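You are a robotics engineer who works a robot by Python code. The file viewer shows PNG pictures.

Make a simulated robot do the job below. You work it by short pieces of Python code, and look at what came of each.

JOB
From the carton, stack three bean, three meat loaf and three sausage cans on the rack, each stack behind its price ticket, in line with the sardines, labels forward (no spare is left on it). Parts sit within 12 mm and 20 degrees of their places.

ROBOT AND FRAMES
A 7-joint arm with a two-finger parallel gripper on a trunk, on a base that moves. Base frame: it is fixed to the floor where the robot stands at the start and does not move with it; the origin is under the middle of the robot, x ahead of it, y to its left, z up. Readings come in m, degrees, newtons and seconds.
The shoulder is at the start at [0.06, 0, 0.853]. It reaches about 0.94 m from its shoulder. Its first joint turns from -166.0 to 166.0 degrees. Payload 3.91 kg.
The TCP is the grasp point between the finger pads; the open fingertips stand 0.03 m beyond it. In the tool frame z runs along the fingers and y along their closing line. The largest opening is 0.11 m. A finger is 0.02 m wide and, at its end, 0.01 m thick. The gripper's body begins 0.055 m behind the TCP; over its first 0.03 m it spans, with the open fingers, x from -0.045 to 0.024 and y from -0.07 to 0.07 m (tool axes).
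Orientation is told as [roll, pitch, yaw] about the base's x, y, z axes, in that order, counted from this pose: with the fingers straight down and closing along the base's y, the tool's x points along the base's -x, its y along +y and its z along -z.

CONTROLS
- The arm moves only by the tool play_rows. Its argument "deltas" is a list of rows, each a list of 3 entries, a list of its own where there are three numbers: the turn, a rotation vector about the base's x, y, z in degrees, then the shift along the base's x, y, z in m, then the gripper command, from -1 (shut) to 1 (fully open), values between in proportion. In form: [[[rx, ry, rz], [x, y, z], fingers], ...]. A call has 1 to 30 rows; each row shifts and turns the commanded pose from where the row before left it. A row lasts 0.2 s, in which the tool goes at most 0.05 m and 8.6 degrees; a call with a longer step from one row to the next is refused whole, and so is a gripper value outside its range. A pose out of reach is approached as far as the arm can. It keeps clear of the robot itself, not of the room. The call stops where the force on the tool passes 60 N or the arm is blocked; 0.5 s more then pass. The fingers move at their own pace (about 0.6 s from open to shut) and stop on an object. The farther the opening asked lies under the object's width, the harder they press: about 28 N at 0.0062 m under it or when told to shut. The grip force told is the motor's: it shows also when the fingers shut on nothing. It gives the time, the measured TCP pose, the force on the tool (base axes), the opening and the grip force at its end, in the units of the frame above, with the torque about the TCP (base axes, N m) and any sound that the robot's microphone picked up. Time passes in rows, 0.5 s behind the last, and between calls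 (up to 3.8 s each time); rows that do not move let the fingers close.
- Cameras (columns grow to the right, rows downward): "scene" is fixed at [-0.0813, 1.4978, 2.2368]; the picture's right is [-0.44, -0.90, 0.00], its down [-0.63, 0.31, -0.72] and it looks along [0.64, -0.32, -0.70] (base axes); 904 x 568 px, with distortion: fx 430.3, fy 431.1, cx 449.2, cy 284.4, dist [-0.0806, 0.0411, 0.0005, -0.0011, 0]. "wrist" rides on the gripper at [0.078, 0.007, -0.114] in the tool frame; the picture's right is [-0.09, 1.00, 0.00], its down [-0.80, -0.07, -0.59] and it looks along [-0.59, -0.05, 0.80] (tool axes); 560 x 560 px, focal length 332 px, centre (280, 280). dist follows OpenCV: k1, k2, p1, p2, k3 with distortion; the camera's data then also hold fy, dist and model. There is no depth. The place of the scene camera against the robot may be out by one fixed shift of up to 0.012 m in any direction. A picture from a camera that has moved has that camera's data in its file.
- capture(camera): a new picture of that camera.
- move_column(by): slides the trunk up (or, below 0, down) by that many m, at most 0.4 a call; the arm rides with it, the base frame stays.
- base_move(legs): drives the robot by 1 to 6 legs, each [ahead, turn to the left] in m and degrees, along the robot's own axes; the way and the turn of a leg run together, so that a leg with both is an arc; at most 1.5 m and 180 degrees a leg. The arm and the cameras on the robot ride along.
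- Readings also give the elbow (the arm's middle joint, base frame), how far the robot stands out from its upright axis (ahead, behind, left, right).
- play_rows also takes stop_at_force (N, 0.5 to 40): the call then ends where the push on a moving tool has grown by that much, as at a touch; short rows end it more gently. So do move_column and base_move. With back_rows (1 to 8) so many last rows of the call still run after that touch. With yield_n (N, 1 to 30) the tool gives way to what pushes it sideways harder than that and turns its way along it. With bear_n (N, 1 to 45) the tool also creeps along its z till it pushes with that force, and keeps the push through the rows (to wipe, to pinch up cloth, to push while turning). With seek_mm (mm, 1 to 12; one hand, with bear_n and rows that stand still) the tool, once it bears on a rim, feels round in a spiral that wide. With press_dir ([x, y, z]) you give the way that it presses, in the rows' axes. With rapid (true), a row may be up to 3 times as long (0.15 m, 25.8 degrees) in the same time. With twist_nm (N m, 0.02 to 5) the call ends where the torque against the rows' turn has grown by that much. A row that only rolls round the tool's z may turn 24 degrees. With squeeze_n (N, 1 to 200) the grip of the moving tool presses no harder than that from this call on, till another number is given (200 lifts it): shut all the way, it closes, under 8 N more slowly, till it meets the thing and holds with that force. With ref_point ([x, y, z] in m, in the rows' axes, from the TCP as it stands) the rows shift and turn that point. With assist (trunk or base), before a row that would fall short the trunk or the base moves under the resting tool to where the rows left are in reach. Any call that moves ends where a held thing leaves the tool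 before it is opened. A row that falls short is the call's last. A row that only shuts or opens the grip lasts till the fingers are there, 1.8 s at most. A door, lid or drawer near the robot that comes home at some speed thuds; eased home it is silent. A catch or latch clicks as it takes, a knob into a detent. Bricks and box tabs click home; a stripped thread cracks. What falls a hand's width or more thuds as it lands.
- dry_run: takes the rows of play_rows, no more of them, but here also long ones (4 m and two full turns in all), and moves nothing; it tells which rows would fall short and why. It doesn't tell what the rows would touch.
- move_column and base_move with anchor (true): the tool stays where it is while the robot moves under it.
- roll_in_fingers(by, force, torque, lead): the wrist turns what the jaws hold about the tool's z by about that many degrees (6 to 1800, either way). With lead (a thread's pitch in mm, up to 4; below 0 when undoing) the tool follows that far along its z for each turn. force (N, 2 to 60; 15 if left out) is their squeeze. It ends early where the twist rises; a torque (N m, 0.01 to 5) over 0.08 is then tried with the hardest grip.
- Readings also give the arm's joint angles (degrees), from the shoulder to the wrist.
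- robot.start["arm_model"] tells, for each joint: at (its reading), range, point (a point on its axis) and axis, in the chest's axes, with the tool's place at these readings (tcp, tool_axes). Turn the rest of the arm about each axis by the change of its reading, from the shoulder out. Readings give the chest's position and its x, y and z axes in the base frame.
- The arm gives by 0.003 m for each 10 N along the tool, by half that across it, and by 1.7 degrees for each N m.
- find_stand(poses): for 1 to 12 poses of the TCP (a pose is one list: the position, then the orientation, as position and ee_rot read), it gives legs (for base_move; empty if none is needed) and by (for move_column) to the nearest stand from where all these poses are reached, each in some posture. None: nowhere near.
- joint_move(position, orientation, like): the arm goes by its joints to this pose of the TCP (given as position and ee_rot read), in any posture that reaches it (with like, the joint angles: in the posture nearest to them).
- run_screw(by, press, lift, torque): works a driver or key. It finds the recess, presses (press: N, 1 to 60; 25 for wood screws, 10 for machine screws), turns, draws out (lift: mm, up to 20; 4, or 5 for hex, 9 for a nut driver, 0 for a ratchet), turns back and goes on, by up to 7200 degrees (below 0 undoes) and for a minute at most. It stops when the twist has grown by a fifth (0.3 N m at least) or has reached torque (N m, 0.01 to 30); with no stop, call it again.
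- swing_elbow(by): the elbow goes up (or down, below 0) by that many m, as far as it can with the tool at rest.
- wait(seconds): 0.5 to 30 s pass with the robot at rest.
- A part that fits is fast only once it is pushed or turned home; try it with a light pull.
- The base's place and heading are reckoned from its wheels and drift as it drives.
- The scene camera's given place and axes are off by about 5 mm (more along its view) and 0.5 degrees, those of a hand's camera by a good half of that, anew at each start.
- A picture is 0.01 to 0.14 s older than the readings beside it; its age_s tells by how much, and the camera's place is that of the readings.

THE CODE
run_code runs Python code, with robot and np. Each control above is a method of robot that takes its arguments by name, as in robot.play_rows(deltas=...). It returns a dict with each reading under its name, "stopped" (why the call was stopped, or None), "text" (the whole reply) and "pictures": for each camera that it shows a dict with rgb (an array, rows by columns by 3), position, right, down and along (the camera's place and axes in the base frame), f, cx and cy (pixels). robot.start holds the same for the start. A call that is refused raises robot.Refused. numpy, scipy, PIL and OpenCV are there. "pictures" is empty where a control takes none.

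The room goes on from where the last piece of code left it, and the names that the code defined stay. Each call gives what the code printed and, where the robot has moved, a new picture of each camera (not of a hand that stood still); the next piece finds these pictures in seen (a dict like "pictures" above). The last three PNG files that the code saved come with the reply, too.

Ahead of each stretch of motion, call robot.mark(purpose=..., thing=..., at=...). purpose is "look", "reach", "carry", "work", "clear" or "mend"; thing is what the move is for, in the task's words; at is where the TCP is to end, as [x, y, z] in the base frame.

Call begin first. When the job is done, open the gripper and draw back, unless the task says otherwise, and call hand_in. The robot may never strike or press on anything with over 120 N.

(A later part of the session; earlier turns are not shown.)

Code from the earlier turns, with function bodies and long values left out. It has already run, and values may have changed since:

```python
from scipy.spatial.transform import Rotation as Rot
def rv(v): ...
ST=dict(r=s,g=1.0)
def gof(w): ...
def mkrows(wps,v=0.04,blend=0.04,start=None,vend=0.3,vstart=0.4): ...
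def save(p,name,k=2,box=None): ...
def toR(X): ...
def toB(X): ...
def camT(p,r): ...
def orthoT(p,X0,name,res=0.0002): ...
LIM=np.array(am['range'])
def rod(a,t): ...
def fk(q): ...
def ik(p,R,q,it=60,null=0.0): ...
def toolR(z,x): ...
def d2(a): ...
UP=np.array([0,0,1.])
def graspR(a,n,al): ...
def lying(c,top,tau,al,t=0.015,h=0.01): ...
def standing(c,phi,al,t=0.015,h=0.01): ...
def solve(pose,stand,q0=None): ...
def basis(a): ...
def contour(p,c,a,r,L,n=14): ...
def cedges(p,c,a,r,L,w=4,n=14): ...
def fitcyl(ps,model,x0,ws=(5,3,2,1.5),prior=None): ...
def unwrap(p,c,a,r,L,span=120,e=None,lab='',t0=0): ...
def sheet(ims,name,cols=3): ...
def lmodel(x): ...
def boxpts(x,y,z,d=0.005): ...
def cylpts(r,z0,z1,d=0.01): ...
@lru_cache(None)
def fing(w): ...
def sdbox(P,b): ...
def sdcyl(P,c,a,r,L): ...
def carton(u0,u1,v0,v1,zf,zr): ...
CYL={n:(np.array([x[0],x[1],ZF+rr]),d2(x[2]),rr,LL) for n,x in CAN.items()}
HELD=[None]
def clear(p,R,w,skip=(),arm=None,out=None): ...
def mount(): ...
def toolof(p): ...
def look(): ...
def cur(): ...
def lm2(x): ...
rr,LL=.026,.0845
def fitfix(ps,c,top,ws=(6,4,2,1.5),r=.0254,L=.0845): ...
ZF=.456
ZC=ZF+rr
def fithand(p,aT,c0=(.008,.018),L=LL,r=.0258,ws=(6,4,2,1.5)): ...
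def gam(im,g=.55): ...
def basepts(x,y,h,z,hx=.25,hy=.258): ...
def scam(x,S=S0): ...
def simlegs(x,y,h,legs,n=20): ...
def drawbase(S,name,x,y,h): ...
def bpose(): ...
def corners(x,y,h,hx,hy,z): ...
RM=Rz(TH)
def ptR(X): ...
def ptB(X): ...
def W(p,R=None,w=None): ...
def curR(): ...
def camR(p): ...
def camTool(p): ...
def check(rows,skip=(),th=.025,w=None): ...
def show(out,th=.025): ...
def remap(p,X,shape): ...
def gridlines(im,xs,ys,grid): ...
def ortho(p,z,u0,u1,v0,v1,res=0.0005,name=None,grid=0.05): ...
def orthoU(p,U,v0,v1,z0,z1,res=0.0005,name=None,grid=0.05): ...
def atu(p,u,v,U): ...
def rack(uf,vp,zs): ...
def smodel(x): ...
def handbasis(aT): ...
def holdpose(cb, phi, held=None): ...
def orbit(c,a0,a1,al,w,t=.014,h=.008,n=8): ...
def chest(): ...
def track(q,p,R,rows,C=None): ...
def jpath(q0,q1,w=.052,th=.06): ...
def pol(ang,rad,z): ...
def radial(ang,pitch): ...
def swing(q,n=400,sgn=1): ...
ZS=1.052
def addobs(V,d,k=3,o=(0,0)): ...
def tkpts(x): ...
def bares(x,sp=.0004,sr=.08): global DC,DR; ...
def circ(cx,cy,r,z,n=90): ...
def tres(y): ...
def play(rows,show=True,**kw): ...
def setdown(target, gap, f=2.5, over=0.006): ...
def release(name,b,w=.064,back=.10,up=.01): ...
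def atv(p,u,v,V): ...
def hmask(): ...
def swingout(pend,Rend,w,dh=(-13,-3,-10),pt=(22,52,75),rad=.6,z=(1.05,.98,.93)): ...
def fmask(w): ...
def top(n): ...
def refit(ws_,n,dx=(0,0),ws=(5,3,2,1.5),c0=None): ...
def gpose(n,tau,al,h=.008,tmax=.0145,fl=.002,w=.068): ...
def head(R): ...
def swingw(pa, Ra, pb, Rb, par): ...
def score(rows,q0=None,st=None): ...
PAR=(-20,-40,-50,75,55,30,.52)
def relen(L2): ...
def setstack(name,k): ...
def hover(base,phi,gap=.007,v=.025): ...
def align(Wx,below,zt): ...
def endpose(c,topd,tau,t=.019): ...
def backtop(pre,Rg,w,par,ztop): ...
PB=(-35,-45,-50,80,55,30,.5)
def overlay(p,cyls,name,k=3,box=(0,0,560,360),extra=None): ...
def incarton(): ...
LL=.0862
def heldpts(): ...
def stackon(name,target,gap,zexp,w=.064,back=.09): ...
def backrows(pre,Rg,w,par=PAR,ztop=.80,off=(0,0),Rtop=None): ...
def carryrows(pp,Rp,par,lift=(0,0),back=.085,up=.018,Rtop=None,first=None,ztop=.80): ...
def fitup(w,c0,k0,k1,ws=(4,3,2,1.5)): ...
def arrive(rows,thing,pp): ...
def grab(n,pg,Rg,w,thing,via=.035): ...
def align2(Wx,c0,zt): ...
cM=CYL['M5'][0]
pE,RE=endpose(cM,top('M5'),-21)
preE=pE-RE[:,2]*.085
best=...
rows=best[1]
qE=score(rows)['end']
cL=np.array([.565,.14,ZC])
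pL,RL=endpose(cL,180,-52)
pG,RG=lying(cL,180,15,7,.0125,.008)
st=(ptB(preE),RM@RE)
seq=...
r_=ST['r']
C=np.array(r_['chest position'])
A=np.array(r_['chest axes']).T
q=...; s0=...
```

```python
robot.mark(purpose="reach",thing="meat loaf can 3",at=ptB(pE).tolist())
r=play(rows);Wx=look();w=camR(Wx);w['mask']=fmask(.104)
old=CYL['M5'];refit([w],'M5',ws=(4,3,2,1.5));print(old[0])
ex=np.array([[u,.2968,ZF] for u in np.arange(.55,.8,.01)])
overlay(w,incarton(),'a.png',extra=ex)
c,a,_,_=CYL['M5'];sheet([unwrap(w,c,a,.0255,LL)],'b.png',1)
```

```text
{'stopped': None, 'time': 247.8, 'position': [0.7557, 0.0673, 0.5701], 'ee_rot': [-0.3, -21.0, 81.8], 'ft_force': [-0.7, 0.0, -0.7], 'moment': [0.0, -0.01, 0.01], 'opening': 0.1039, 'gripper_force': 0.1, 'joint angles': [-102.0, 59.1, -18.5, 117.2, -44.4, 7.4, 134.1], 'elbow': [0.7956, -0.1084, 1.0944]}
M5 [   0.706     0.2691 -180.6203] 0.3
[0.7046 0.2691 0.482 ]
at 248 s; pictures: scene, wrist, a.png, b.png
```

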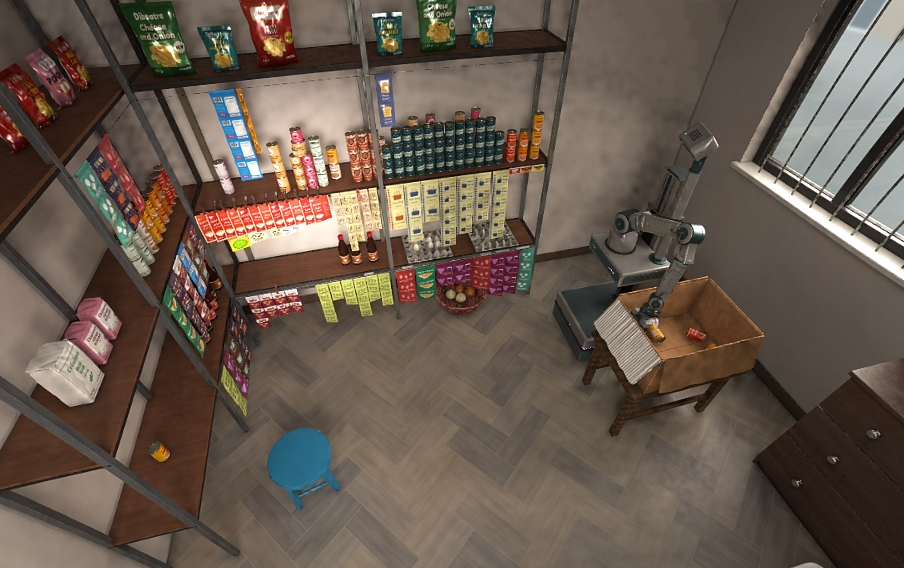

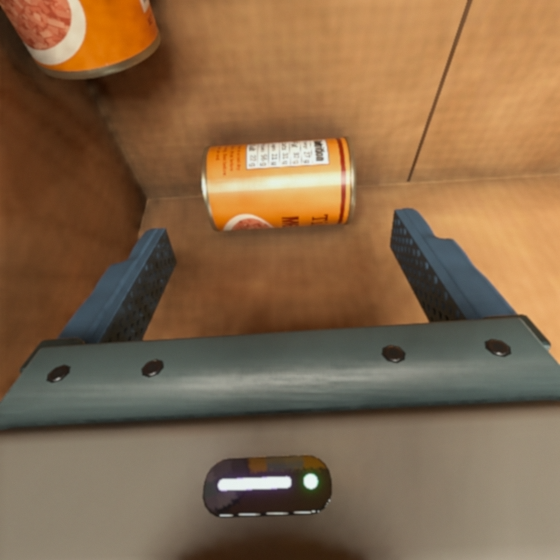

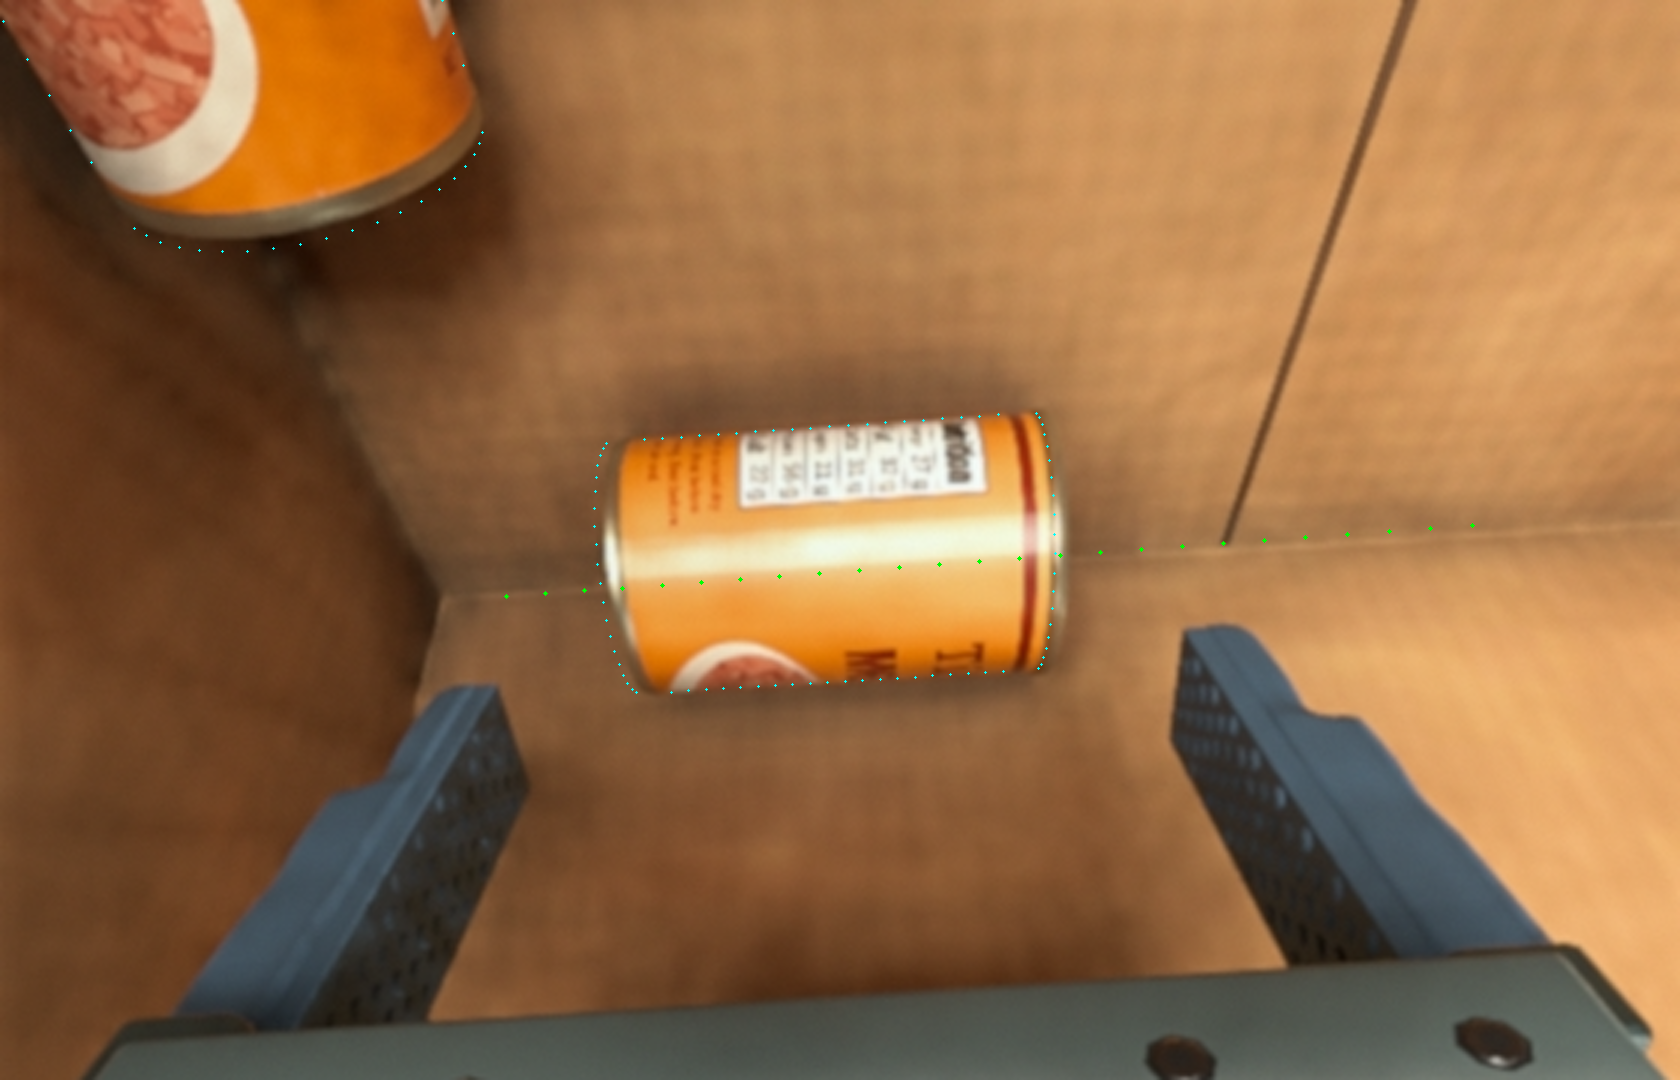

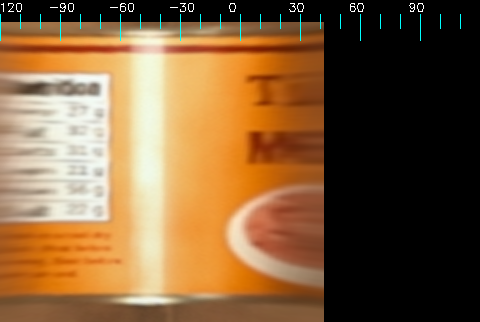

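```python
CYL['M5']=(np.array([.7044,.2691,ZC]),d2(179.7),rr,LL);cM=CYL['M5'][0]
pE,RE=endpose(cM,179.7,-20.5)
rows=mkrows([W(pE-RE[:,2]*.035,RE,.102),W(pE,RE)],blend=.015,v=.022,vend=.2);check(rows,th=.015)
play(rows,False);look();p,R=curR();print('err',p-pE,'F',ST['r']['ft_force'],np.degrees(Rot.from_matrix(R@RE.T).as_rotvec()))
if np.linalg.norm(ST['r']['ft_force'])<5 and np.linalg.norm(p-pE)<.004:
    r=play([[[0,0,0],[0,0,0],-1]],False);print('opening',r['opening'],r['gripper_force'],'F',r['ft_force'])
    Wx=look();p,R=curR();cE=R.T@(cM-p);print(cE)
    overlay(camR(Wx),[CYL['M5']],'a.png')
```

```text
clear mm: fing-floor 4.7, body-left 7.6, fing-M5 7.9, fing-left 11.4
  rows 7 q end [-101.   72.  -21.  110.  -31.    0.  123.] min [-102.   60.  -21.  110.  -43.    0.  123.] max [-101.   72.  -19.  117.  -31.    7.  133.] err 0.0
err [0.0009 0.0026 0.0007] F [-0.2, 0.4, -0.2] [-0.1322 -0.1449 -0.2009]
opening 0.0865 28.4 F [0.9, 0.0, 0.2]
[ 0.0026 -0.0003  0.0109]
at 251 s; pictures: scene, wrist, a.png
```

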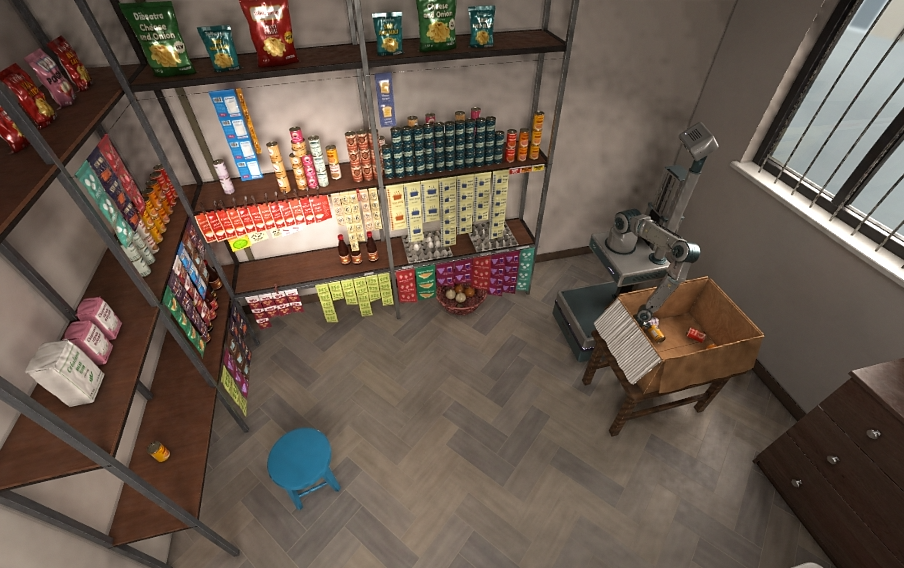

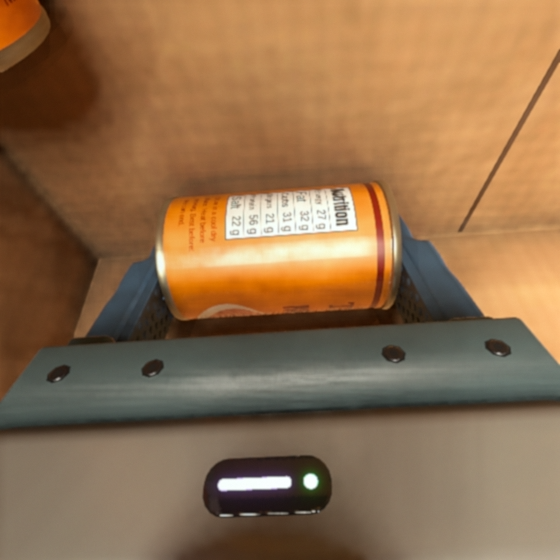

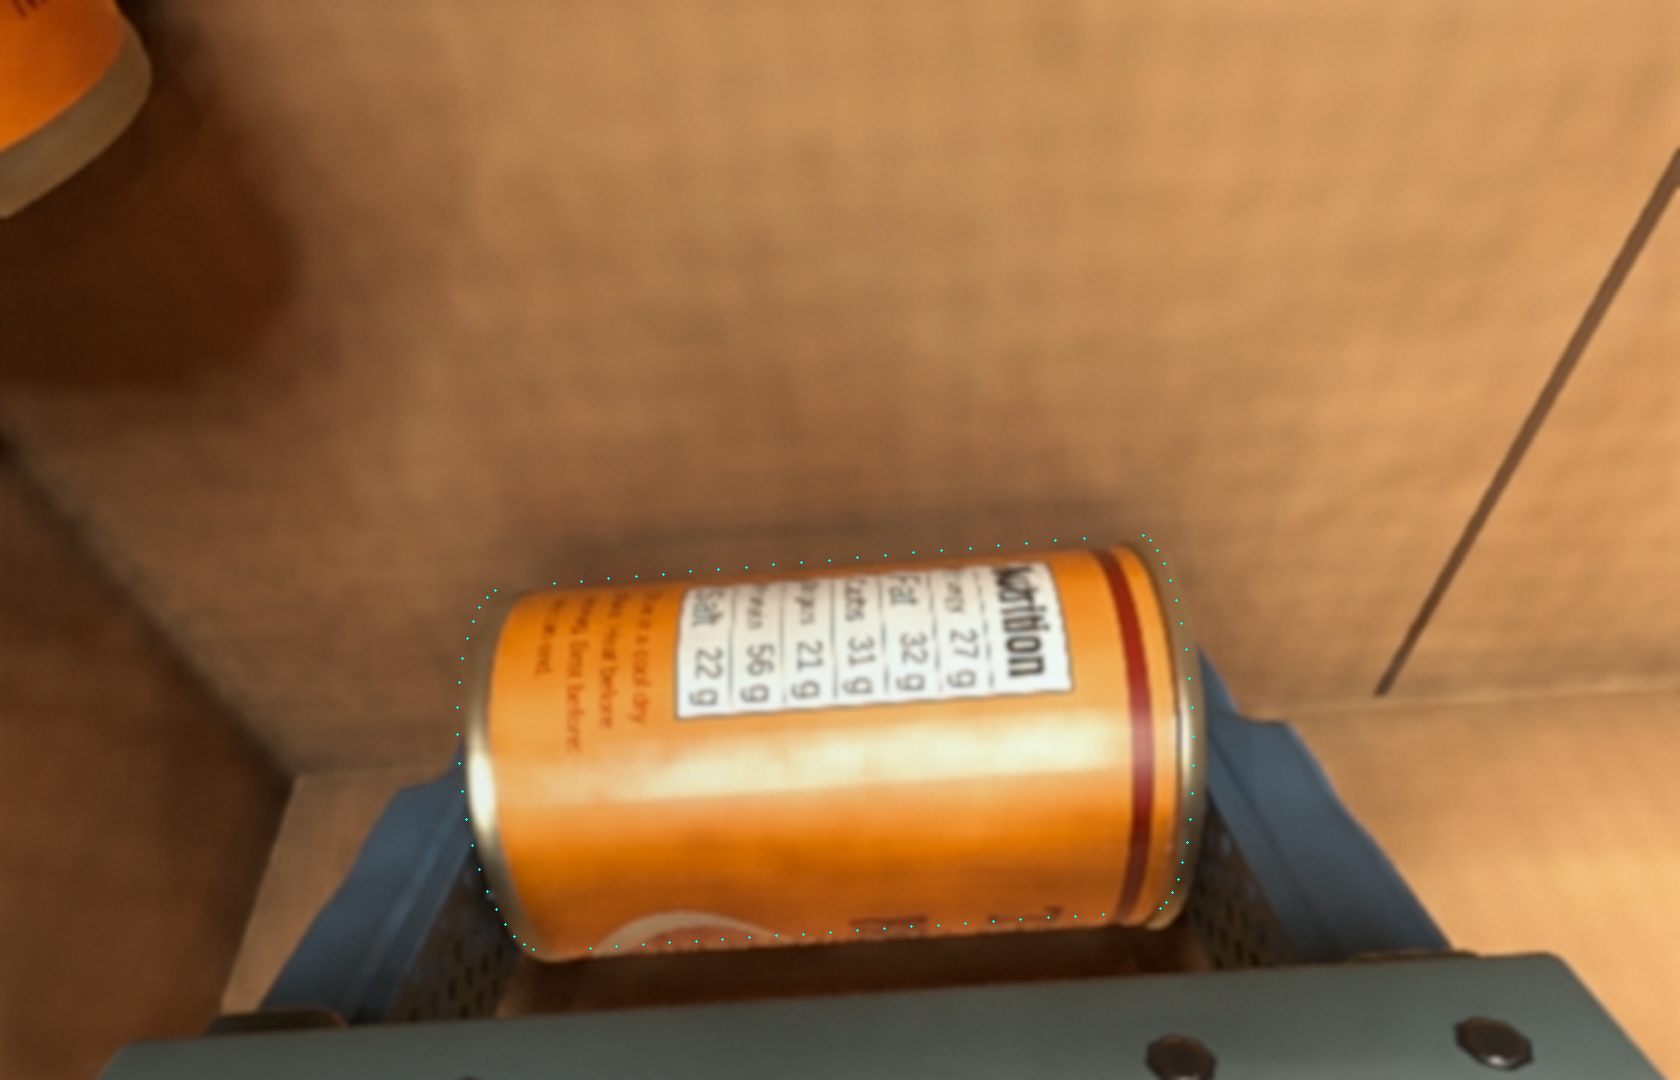

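```python
cE=np.array([.0015,0,.0115]);HELD[0]=(cE,np.array([0,1.,0]),rr,LL);del CYL['M5']
cL=np.array([.565,.14,ZC]);_,RL=endpose(cL,180,-53);pL=cL-RL@cE
p,R=curR();_,Rm=endpose(cL,180,-45)
rows=mkrows([W(p+[-.008,-.014,.028],R),W(pL+[.012,.012,.035],Rm),W(pL+[0,0,.008],RL)],blend=.025,v=.035,vend=.2);o=check(rows,th=.035,w=.0865);print(score(rows))
print(robot.dry_run(deltas=rows[:30])['text'][:300])
```

```text
clear mm: can-left 3.8, can-floor 6.9, body-left 8.3, fing-left 12.4, fing-floor 12.5, cam-floor 31.8, body-S3 34.3, wrist-left 34.8
  rows 10 q end [-123.   90.  -27.   68.  -25.   51.  136.] min [-123.   68.  -27.   68.  -41.    2.  130.] max [-100.   90.  -20.  110.  -25.   51.  136.] err 0.0
{'n': 10, 'end': array([-123.,   90.,  -27.,   68.,  -25.,   51.,  136.]), 'margin': 28, 'step': np.float64(4.0), 'travel': 171, 'err': np.float64(0.0)}
every row is in reach
at 251 s; pictures: scene, wrist
```

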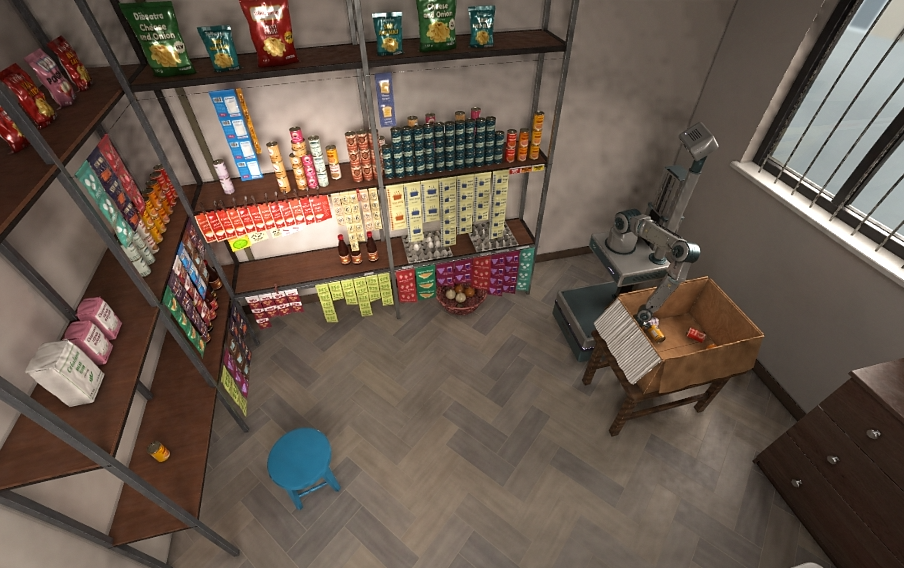

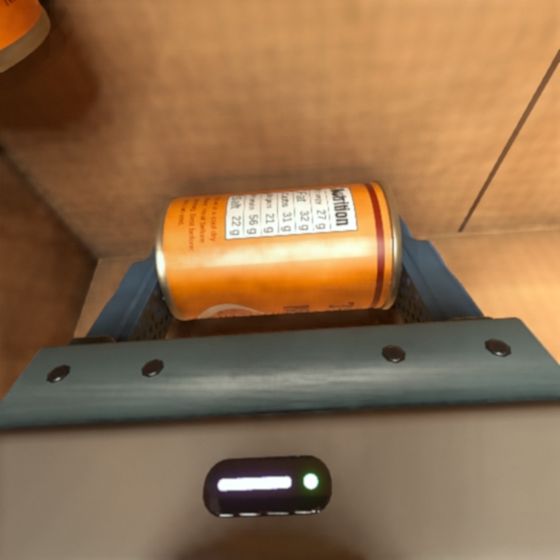

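```python
robot.mark(purpose="carry",thing="meat loaf can 3",at=ptB(pL).tolist())
r=play(rows,False);look();p,R=curR();c=p+R@cE;print('hover',c,r['ft_force'],np.degrees(Rot.from_matrix(R@RL.T).as_rotvec()))
gap=c[2]-ZC
rows=[[[0,0,0],[0,0,-(gap-.003)/2],-1]]*2+[[[0,0,0],[0,0,-.001],-1]]*9
r=play(rows,False,stop_at_force=2.5);Wx=look();p,R=curR();c=p+R@cE;print('down',c,r['ft_force'],r['moment'],R[:,1])
overlay(camR(Wx),[(c,R[:,1],rr,LL)]+incarton(),'a.png')
```

```text
hover [0.563  0.1403 0.4907] [0.3, 0.0, -1.7] [-0.0184 -0.0444 -0.1109]
STOP: stopped in row 6: the force on the tool changed by as much as was asked; the commanded pose now lies on the row's line, as far along as the tool got
down [0.5645 0.1405 0.4828] [0.2, -0.1, -2.7] [-0.01, -0.04, -0.02] [-1.      0.0018 -0.0013]
at 255 s; pictures: scene, wrist, a.png
```

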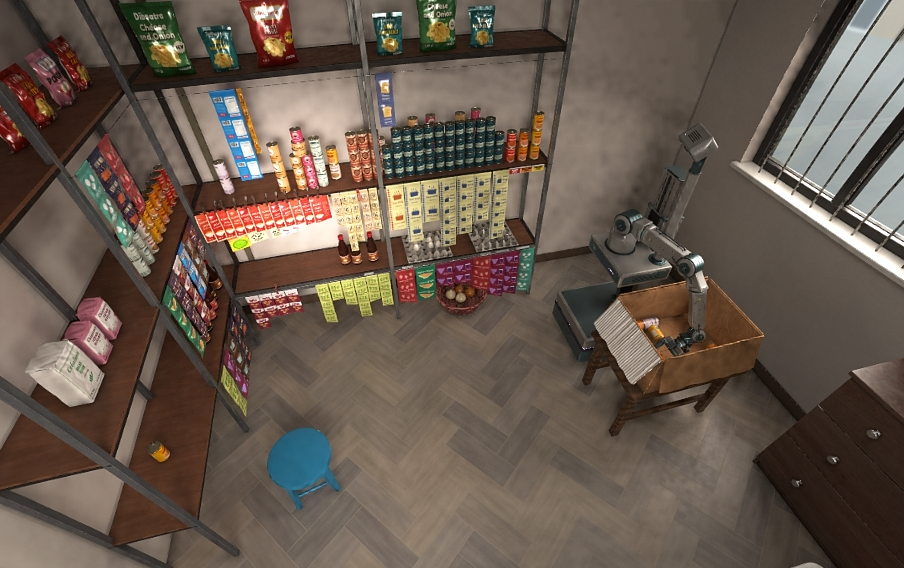

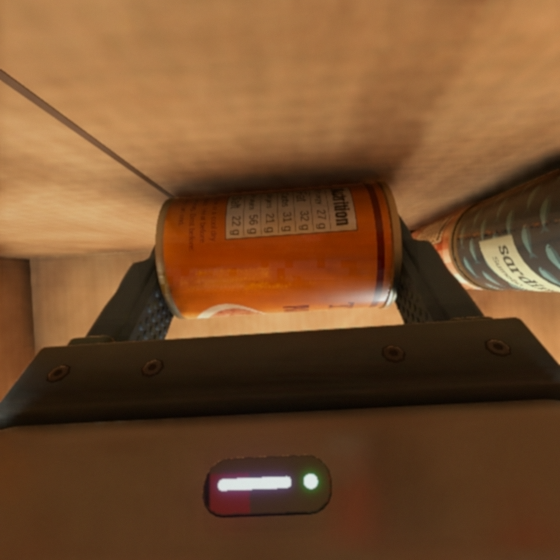

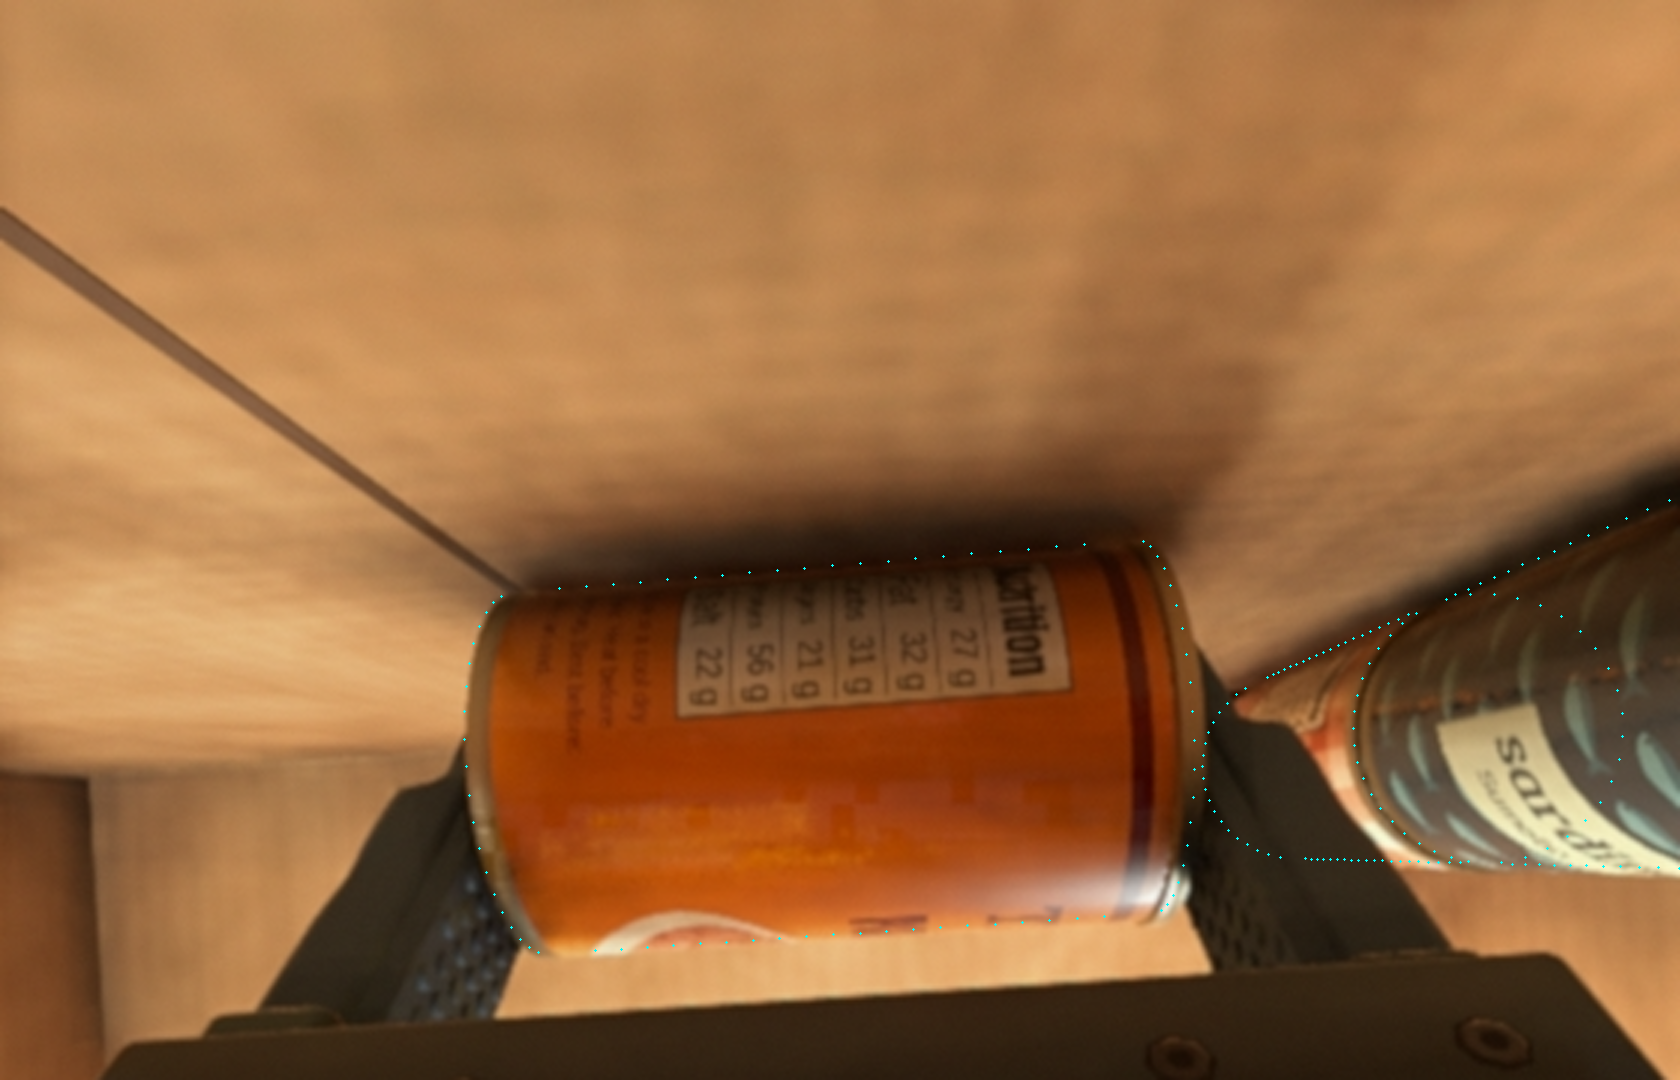

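```python
p,R=curR();HELD[0]=None;CYL['M5']=(np.r_[c[:2],ZC],d2(180),rr,LL)
pG,RG,t=gpose('M5',15,7,w=.068,tmax=.0125);preG=pG-RG[:,2]*.075
ST['g']=gof(.102)
rows=mkrows([W(p-R[:,2]*.035+UP*.04,R,.102),W(preG,RG,.068)],blend=.03,v=.0495,vend=.3)
r0=[[[0,0,0],[0,0,-.0007],-1],[[0,0,0],[0,0,0],gof(.102)]]
o=check(r0[1:]+rows,th=.03);print(score(rows))
if min(o.values())>.004:
    robot.mark(purpose="clear",thing="meat loaf can 3",at=ptB(preG).tolist())
    r=play(r0+rows[:3],False) if False else None
```

```text
clear mm: fing-M5 7.7, fing-floor 8.8, cam-floor 24.7
  rows 18 q end [-56.  79.  46.  76. -43.  53.  13.] min [-113.   63.   -6.   68.  -64.   24.   13.] max [-56.  86.  46.  95. -43.  61. 149.] err 0.0
{'n': 17, 'end': array([-56.,  79.,  46.,  76., -44.,  54.,  13.]), 'margin': 23, 'step': np.float64(7.3), 'travel': 432, 'err': np.float64(0.0)}
at 255 s; pictures: none, as the robot has not moved
```

```python
robot.mark(purpose="clear",thing="meat loaf can 3",at=ptB(p).tolist())
r=play(r0,False);print(r['opening'],r['ft_force']);look()
p,R=curR()
rows=mkrows([W(p-R[:,2]*.035+UP*.04,R,.102),W(preG,RG,.068)],blend=.03,v=.045,vend=.3);o=check(rows,th=.03)
if r['opening']>.098:
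    robot.mark(purpose="reach",thing="meat loaf can 3",at=ptB(pG).tolist())
    r=play(rows);Wx=look();w=camR(Wx);w['mask']=fmask(.068)
    old=CYL['M5'];refit([w],'M5');print(old[0])
    overlay(w,incarton(),'a.png')
    c,a,_,_=CYL['M5'];sheet([unwrap(w,c,a,.0255,LL)],'b.png',1)
```

```text
0.1021 [0.2, -0.2, -0.2]
  clear mm: fing-M5 6.5, fing-floor 19.2
  rows 18 q end [-56.  79.  46.  76. -43.  53.  13.] min [-113.   63.   -6.   69.  -65.   24.   13.] max [-56.  85.  46.  95. -43.  61. 150.] err 0.0
{'stopped': None, 'time': 260.1, 'position': [0.5886, 0.0207, 0.57], 'ee_rot': [15.4, 6.7, 173.1], 'ft_force': [0.0, 1.2, 0.1], 'moment': [-0.04, -0.01, 0.0], 'opening': 0.0683, 'gripper_force': 0.1, 'joint angles': [-54.5, 81.1, 49.5, 76.1, -47.4, 54.9, 15.2], 'elbow': [0.8622, 0.1407, 0.959]}
M5 [  0.5654   0.1398 179.0984] 0.16
[0.5645 0.1405 0.482 ]
at 260 s; pictures: scene, wrist, a.png, b.png
```

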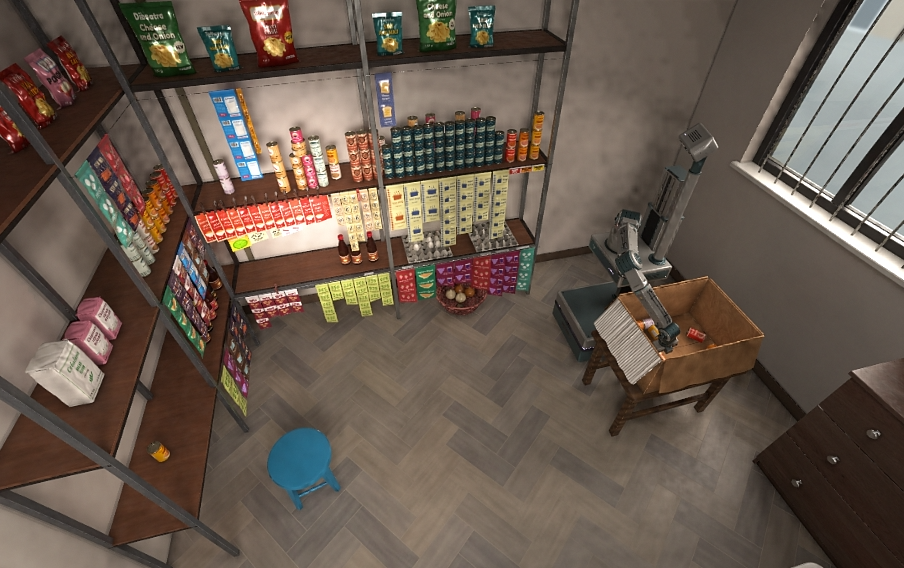

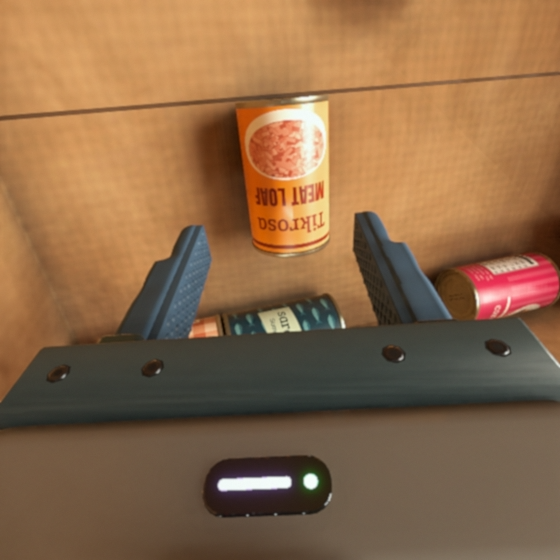

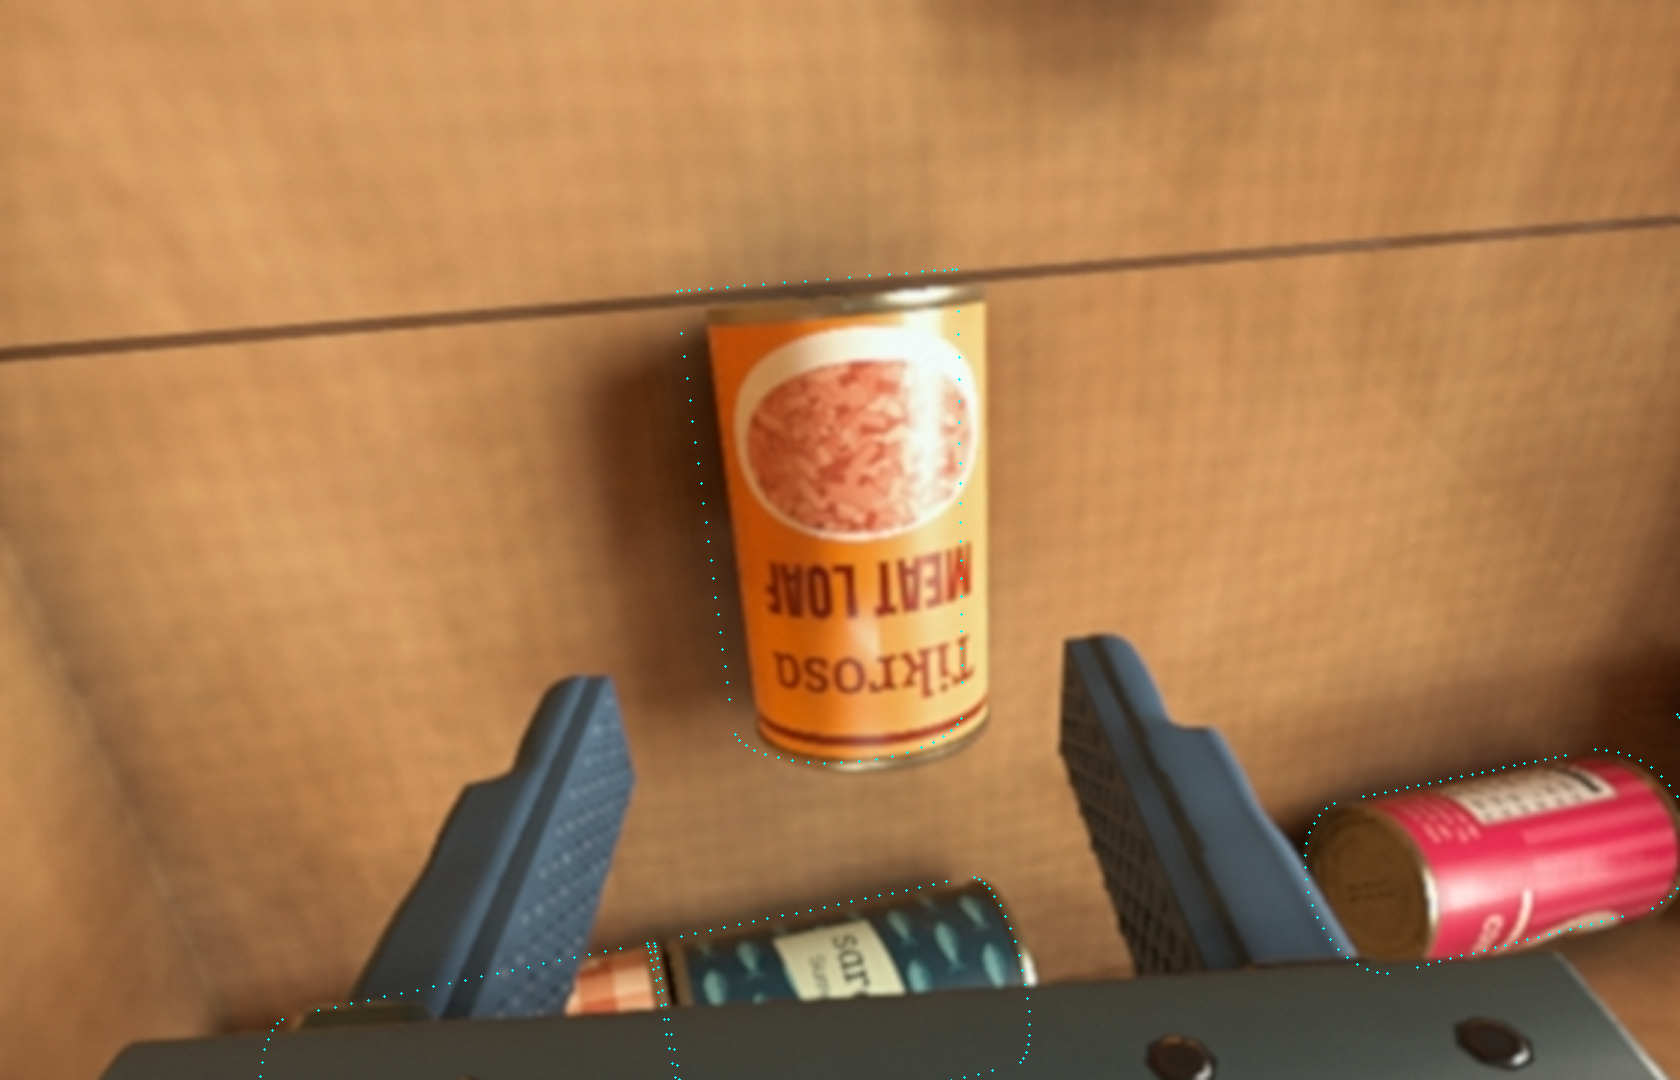

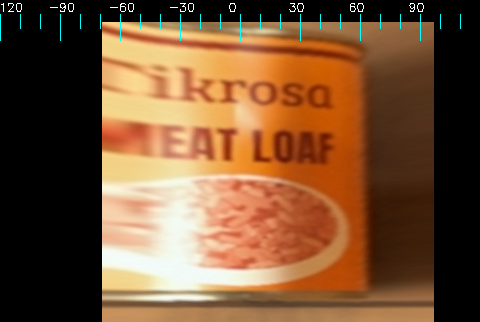

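```python
refit([w],'M5',dx=(-.002,-.0055),ws=(3,2,1.5))
Wx=look();w=camR(Wx);w['mask']=fmask(.068);refit([w],'M5',ws=(3,2,1.5));print(ST['r']['time'])
overlay(w,incarton(),'a.png',4,(170,60,390,300))
c,a,_,_=CYL['M5'];sheet([unwrap(w,c,a,.0255,LL)],'b.png',1)
```

```text
M5 [  0.5633   0.1344 179.3218] 0.57
M5 [  0.5633   0.1344 179.3202] 0.56
260.1
at 260 s; pictures: a.png, b.png
```

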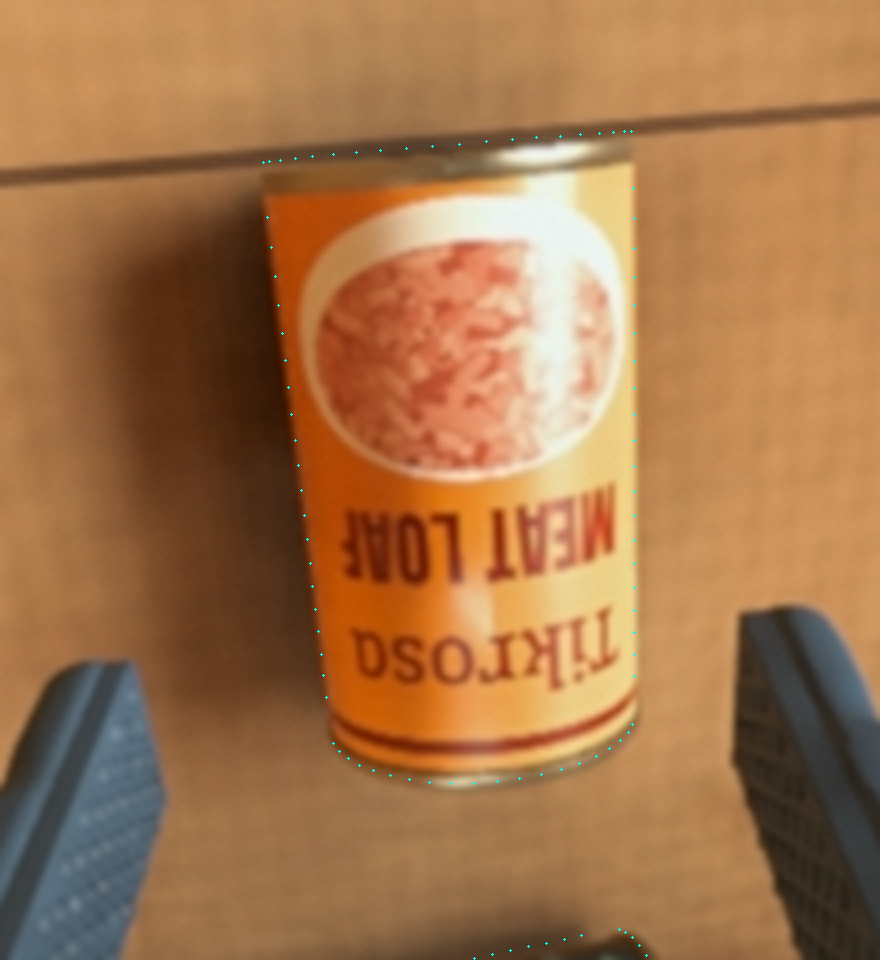

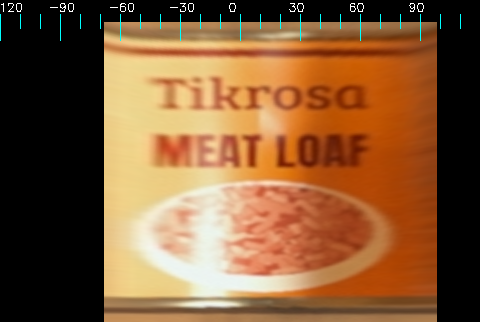

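```python
pg,Rg,t=gpose('M5',9,7,w=.066,tmax=.013);print(t)
Wx=grab('M5',pg,Rg,.068,'meat loaf can 3')
```

```text
0.013
  clear mm: fing-floor 5.2, fing-M5 8.0
  rows 6 q end [-63.  84.  40.  74. -49.  47.  21.] min [-63.  81.  40.  74. -49.  47.  16.] max [-55.  84.  49.  76. -48.  54.  22.] err 0.0
err [-0.0004 -0.0009 -0.0004] F [0.0, 0.1, 0.5]
opening 0.0519 27.8 F [0.9, -0.5, 0.0]
axis in tool [-0.9925  0.0032 -0.1224] pred c [ 0.0075 -0.0017  0.0178]
fit c [0.008  0.0002 0.0165] 0.15
at 263 s; pictures: scene, wrist, a.png, b.png
```

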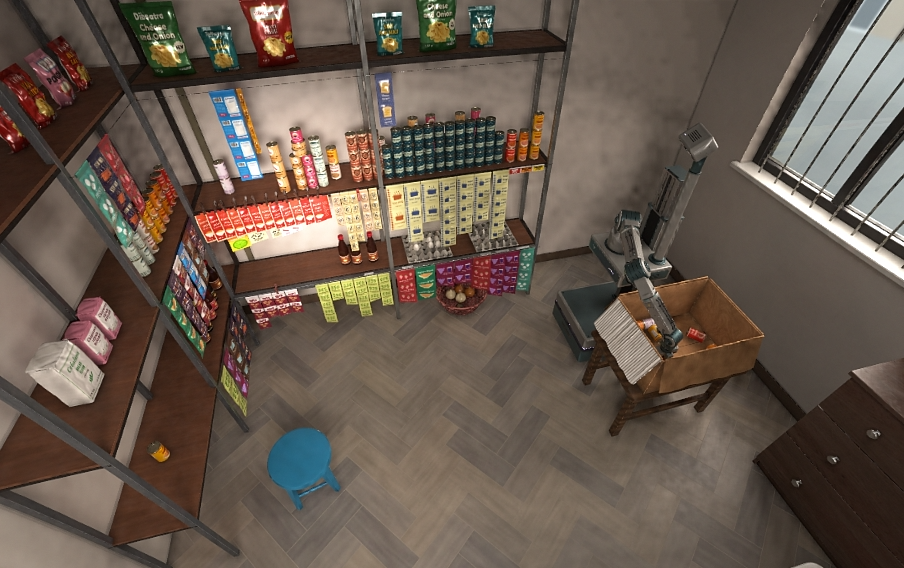

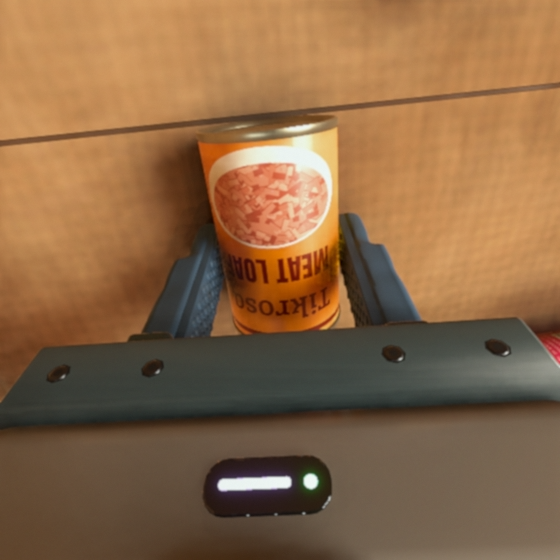

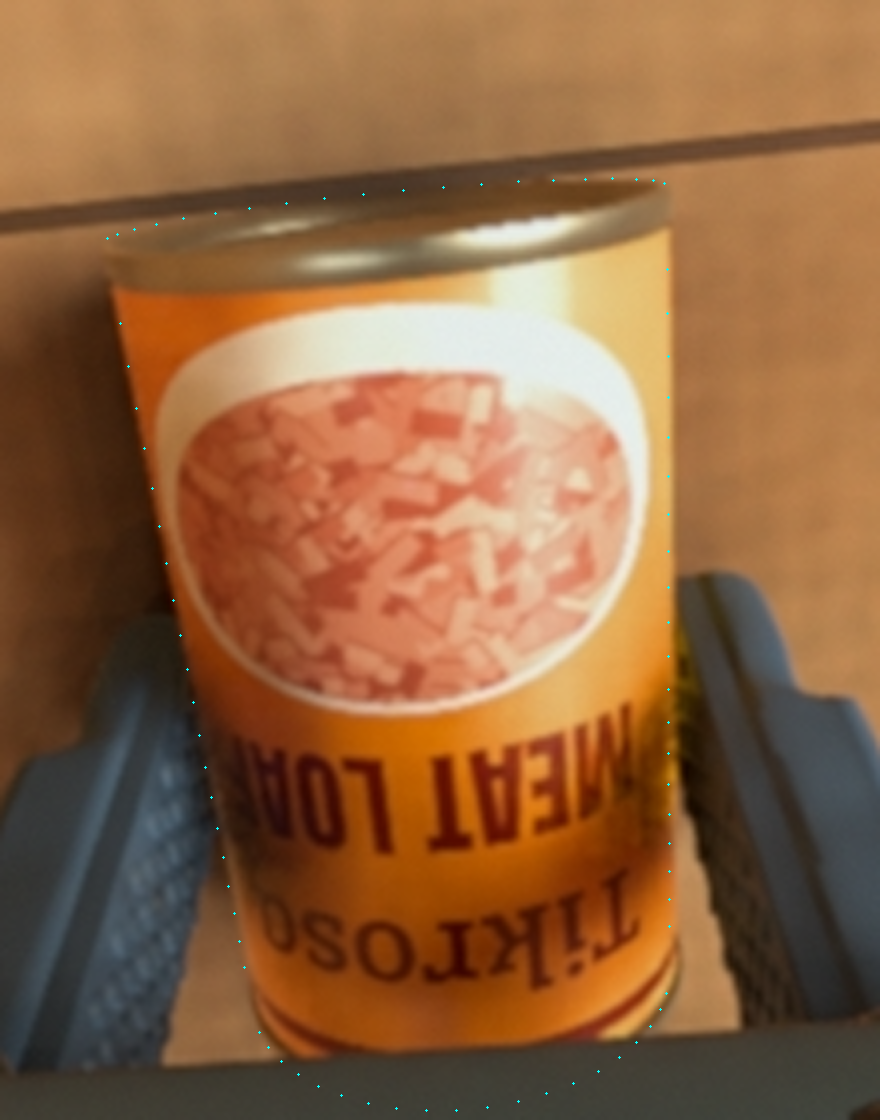

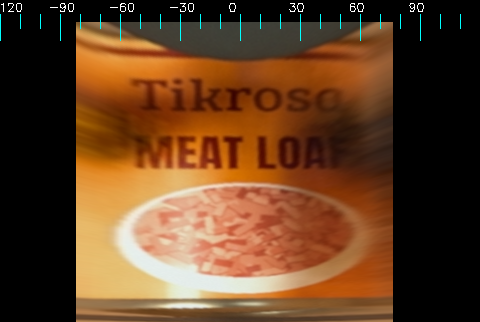

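```python
base=np.r_[1.6555,.5115,ZS+2*LL];phi=-2
pp,Rp=holdpose(base,phi);o={};clear(pp,Rp,.06,(),None,o);show(o,.03)
p,R=curR();best=None
for par in (PAR,(-15,-35,-45,75,55,30,.52),(-20,-40,-45,70,45,22,.52),(-10,-30,-40,70,45,22,.54)):
  for rt in (0,-20):
    rows=carryrows(pp,Rp,par,lift=(.03,.0),up=.02,Rtop=rv([0,0,rt])@R);s=score(rows);print(par,rt,s)
    if s['err']<.001 and (best is None or s['travel']+4*s['n']<best[0]):best=(s['travel']+4*s['n'],rows)
rows=best[1];o=check(rows,th=.05)
```

```text
clear mm: can-meat loaf can 2 -0.0, fing-sausage can 3 8.4, can-bean can 2 19.0, can-sausage can 2 22.2, can-sausage can 3 22.5
(-20, -40, -50, 75, 55, 30, 0.52) 0 {'n': 35, 'end': array([ 23.,  13.,  -7.,  78., -81.,  61.,  87.]), 'margin': 34, 'step': np.float64(3.0), 'travel': 508, 'err': np.float64(0.0)}
(-20, -40, -50, 75, 55, 30, 0.52) -20 {'n': 35, 'end': array([ 23.,  13.,  -7.,  78., -81.,  61.,  87.]), 'margin': 34, 'step': np.float64(3.1), 'travel': 494, 'err': np.float64(0.0)}
(-15, -35, -45, 75, 55, 30, 0.52) 0 {'n': 35, 'end': array([ 26.,  12.,  -3.,  78., -82.,  61.,  87.]), 'margin': 34, 'step': np.float64(3.0), 'travel': 508, 'err': np.float64(0.0)}
(-15, -35, -45, 75, 55, 30, 0.52) -20 {'n': 35, 'end': array([ 26.,  12.,  -3.,  78., -82.,  61.,  87.]), 'margin': 34, 'step': np.float64(3.1), 'travel': 500, 'err': np.float64(0.0)}
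(-20, -40, -45, 70, 45, 22, 0.52) 0 {'n': 35, 'end': array([ 23.,  13.,  -7.,  78., -81.,  60.,  87.]), 'margin': 34, 'step': np.float64(3.1), 'travel': 510, 'err': np.float64(0.0)}
(-20, -40, -45, 70, 45, 22, 0.52) -20 {'n': 35, 'end': array([ 23.,  13.,  -7.,  78., -81.,  60.,  87.]), 'margin': 34, 'step': np.float64(3.2), 'travel': 494, 'err': np.float64(0.0)}
(-10, -30, -40, 70, 45, 22, 0.54) 0 {'n': 36, 'end': array([ 26.,  12.,  -3.,  78., -82.,  61.,  87.]), 'margin': 34, 'step': np.float64(3.0), 'travel': 513, 'err': np.float64(0.0)}
(-10, -30, -40, 70, 45, 22, 0.54) -20 {'n': 36, 'end': array([ 27.,  12.,  -2.,  78., -82.,  61.,  87.]), 'margin': 34, 'step': np.float64(3.1), 'travel': 509, 'err': np.float64(0.0)}
  clear mm: can-floor 13.8, fing-floor 19.5, can-meat loaf can 2 38.6
  rows 35 q end [ 23.  13.  -7.  78. -81.  61.  87.] min [-62.   3.  -7.  75. -81.  50.  24.] max [ 23.  84.  52. 106. -26.  71.  87.] err 0.0
at 263 s; pictures: none, as the robot has not moved
```

```python
Wx=arrive(rows,'meat loaf can 3',pp)
```

```text
{'stopped': None, 'time': 270.6, 'position': [1.639, 0.2124, 1.2962], 'ee_rot': [-1.5, -83.0, -9.2], 'ft_force': [0.0, 0.4, -1.5], 'moment': [-0.01, 0.05, -0.01], 'opening': 0.0519, 'gripper_force': 28.1, 'joint angles': [33.6, 12.4, 6.4, 78.3, -83.9, 62.8, 87.0], 'elbow': [1.2226, -0.0256, 1.287]}
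[0.0076 0.0002 0.0172] [0.008  0.     0.0171] 0.1932456479495299
at 271 s; pictures: scene, wrist, a.png
```

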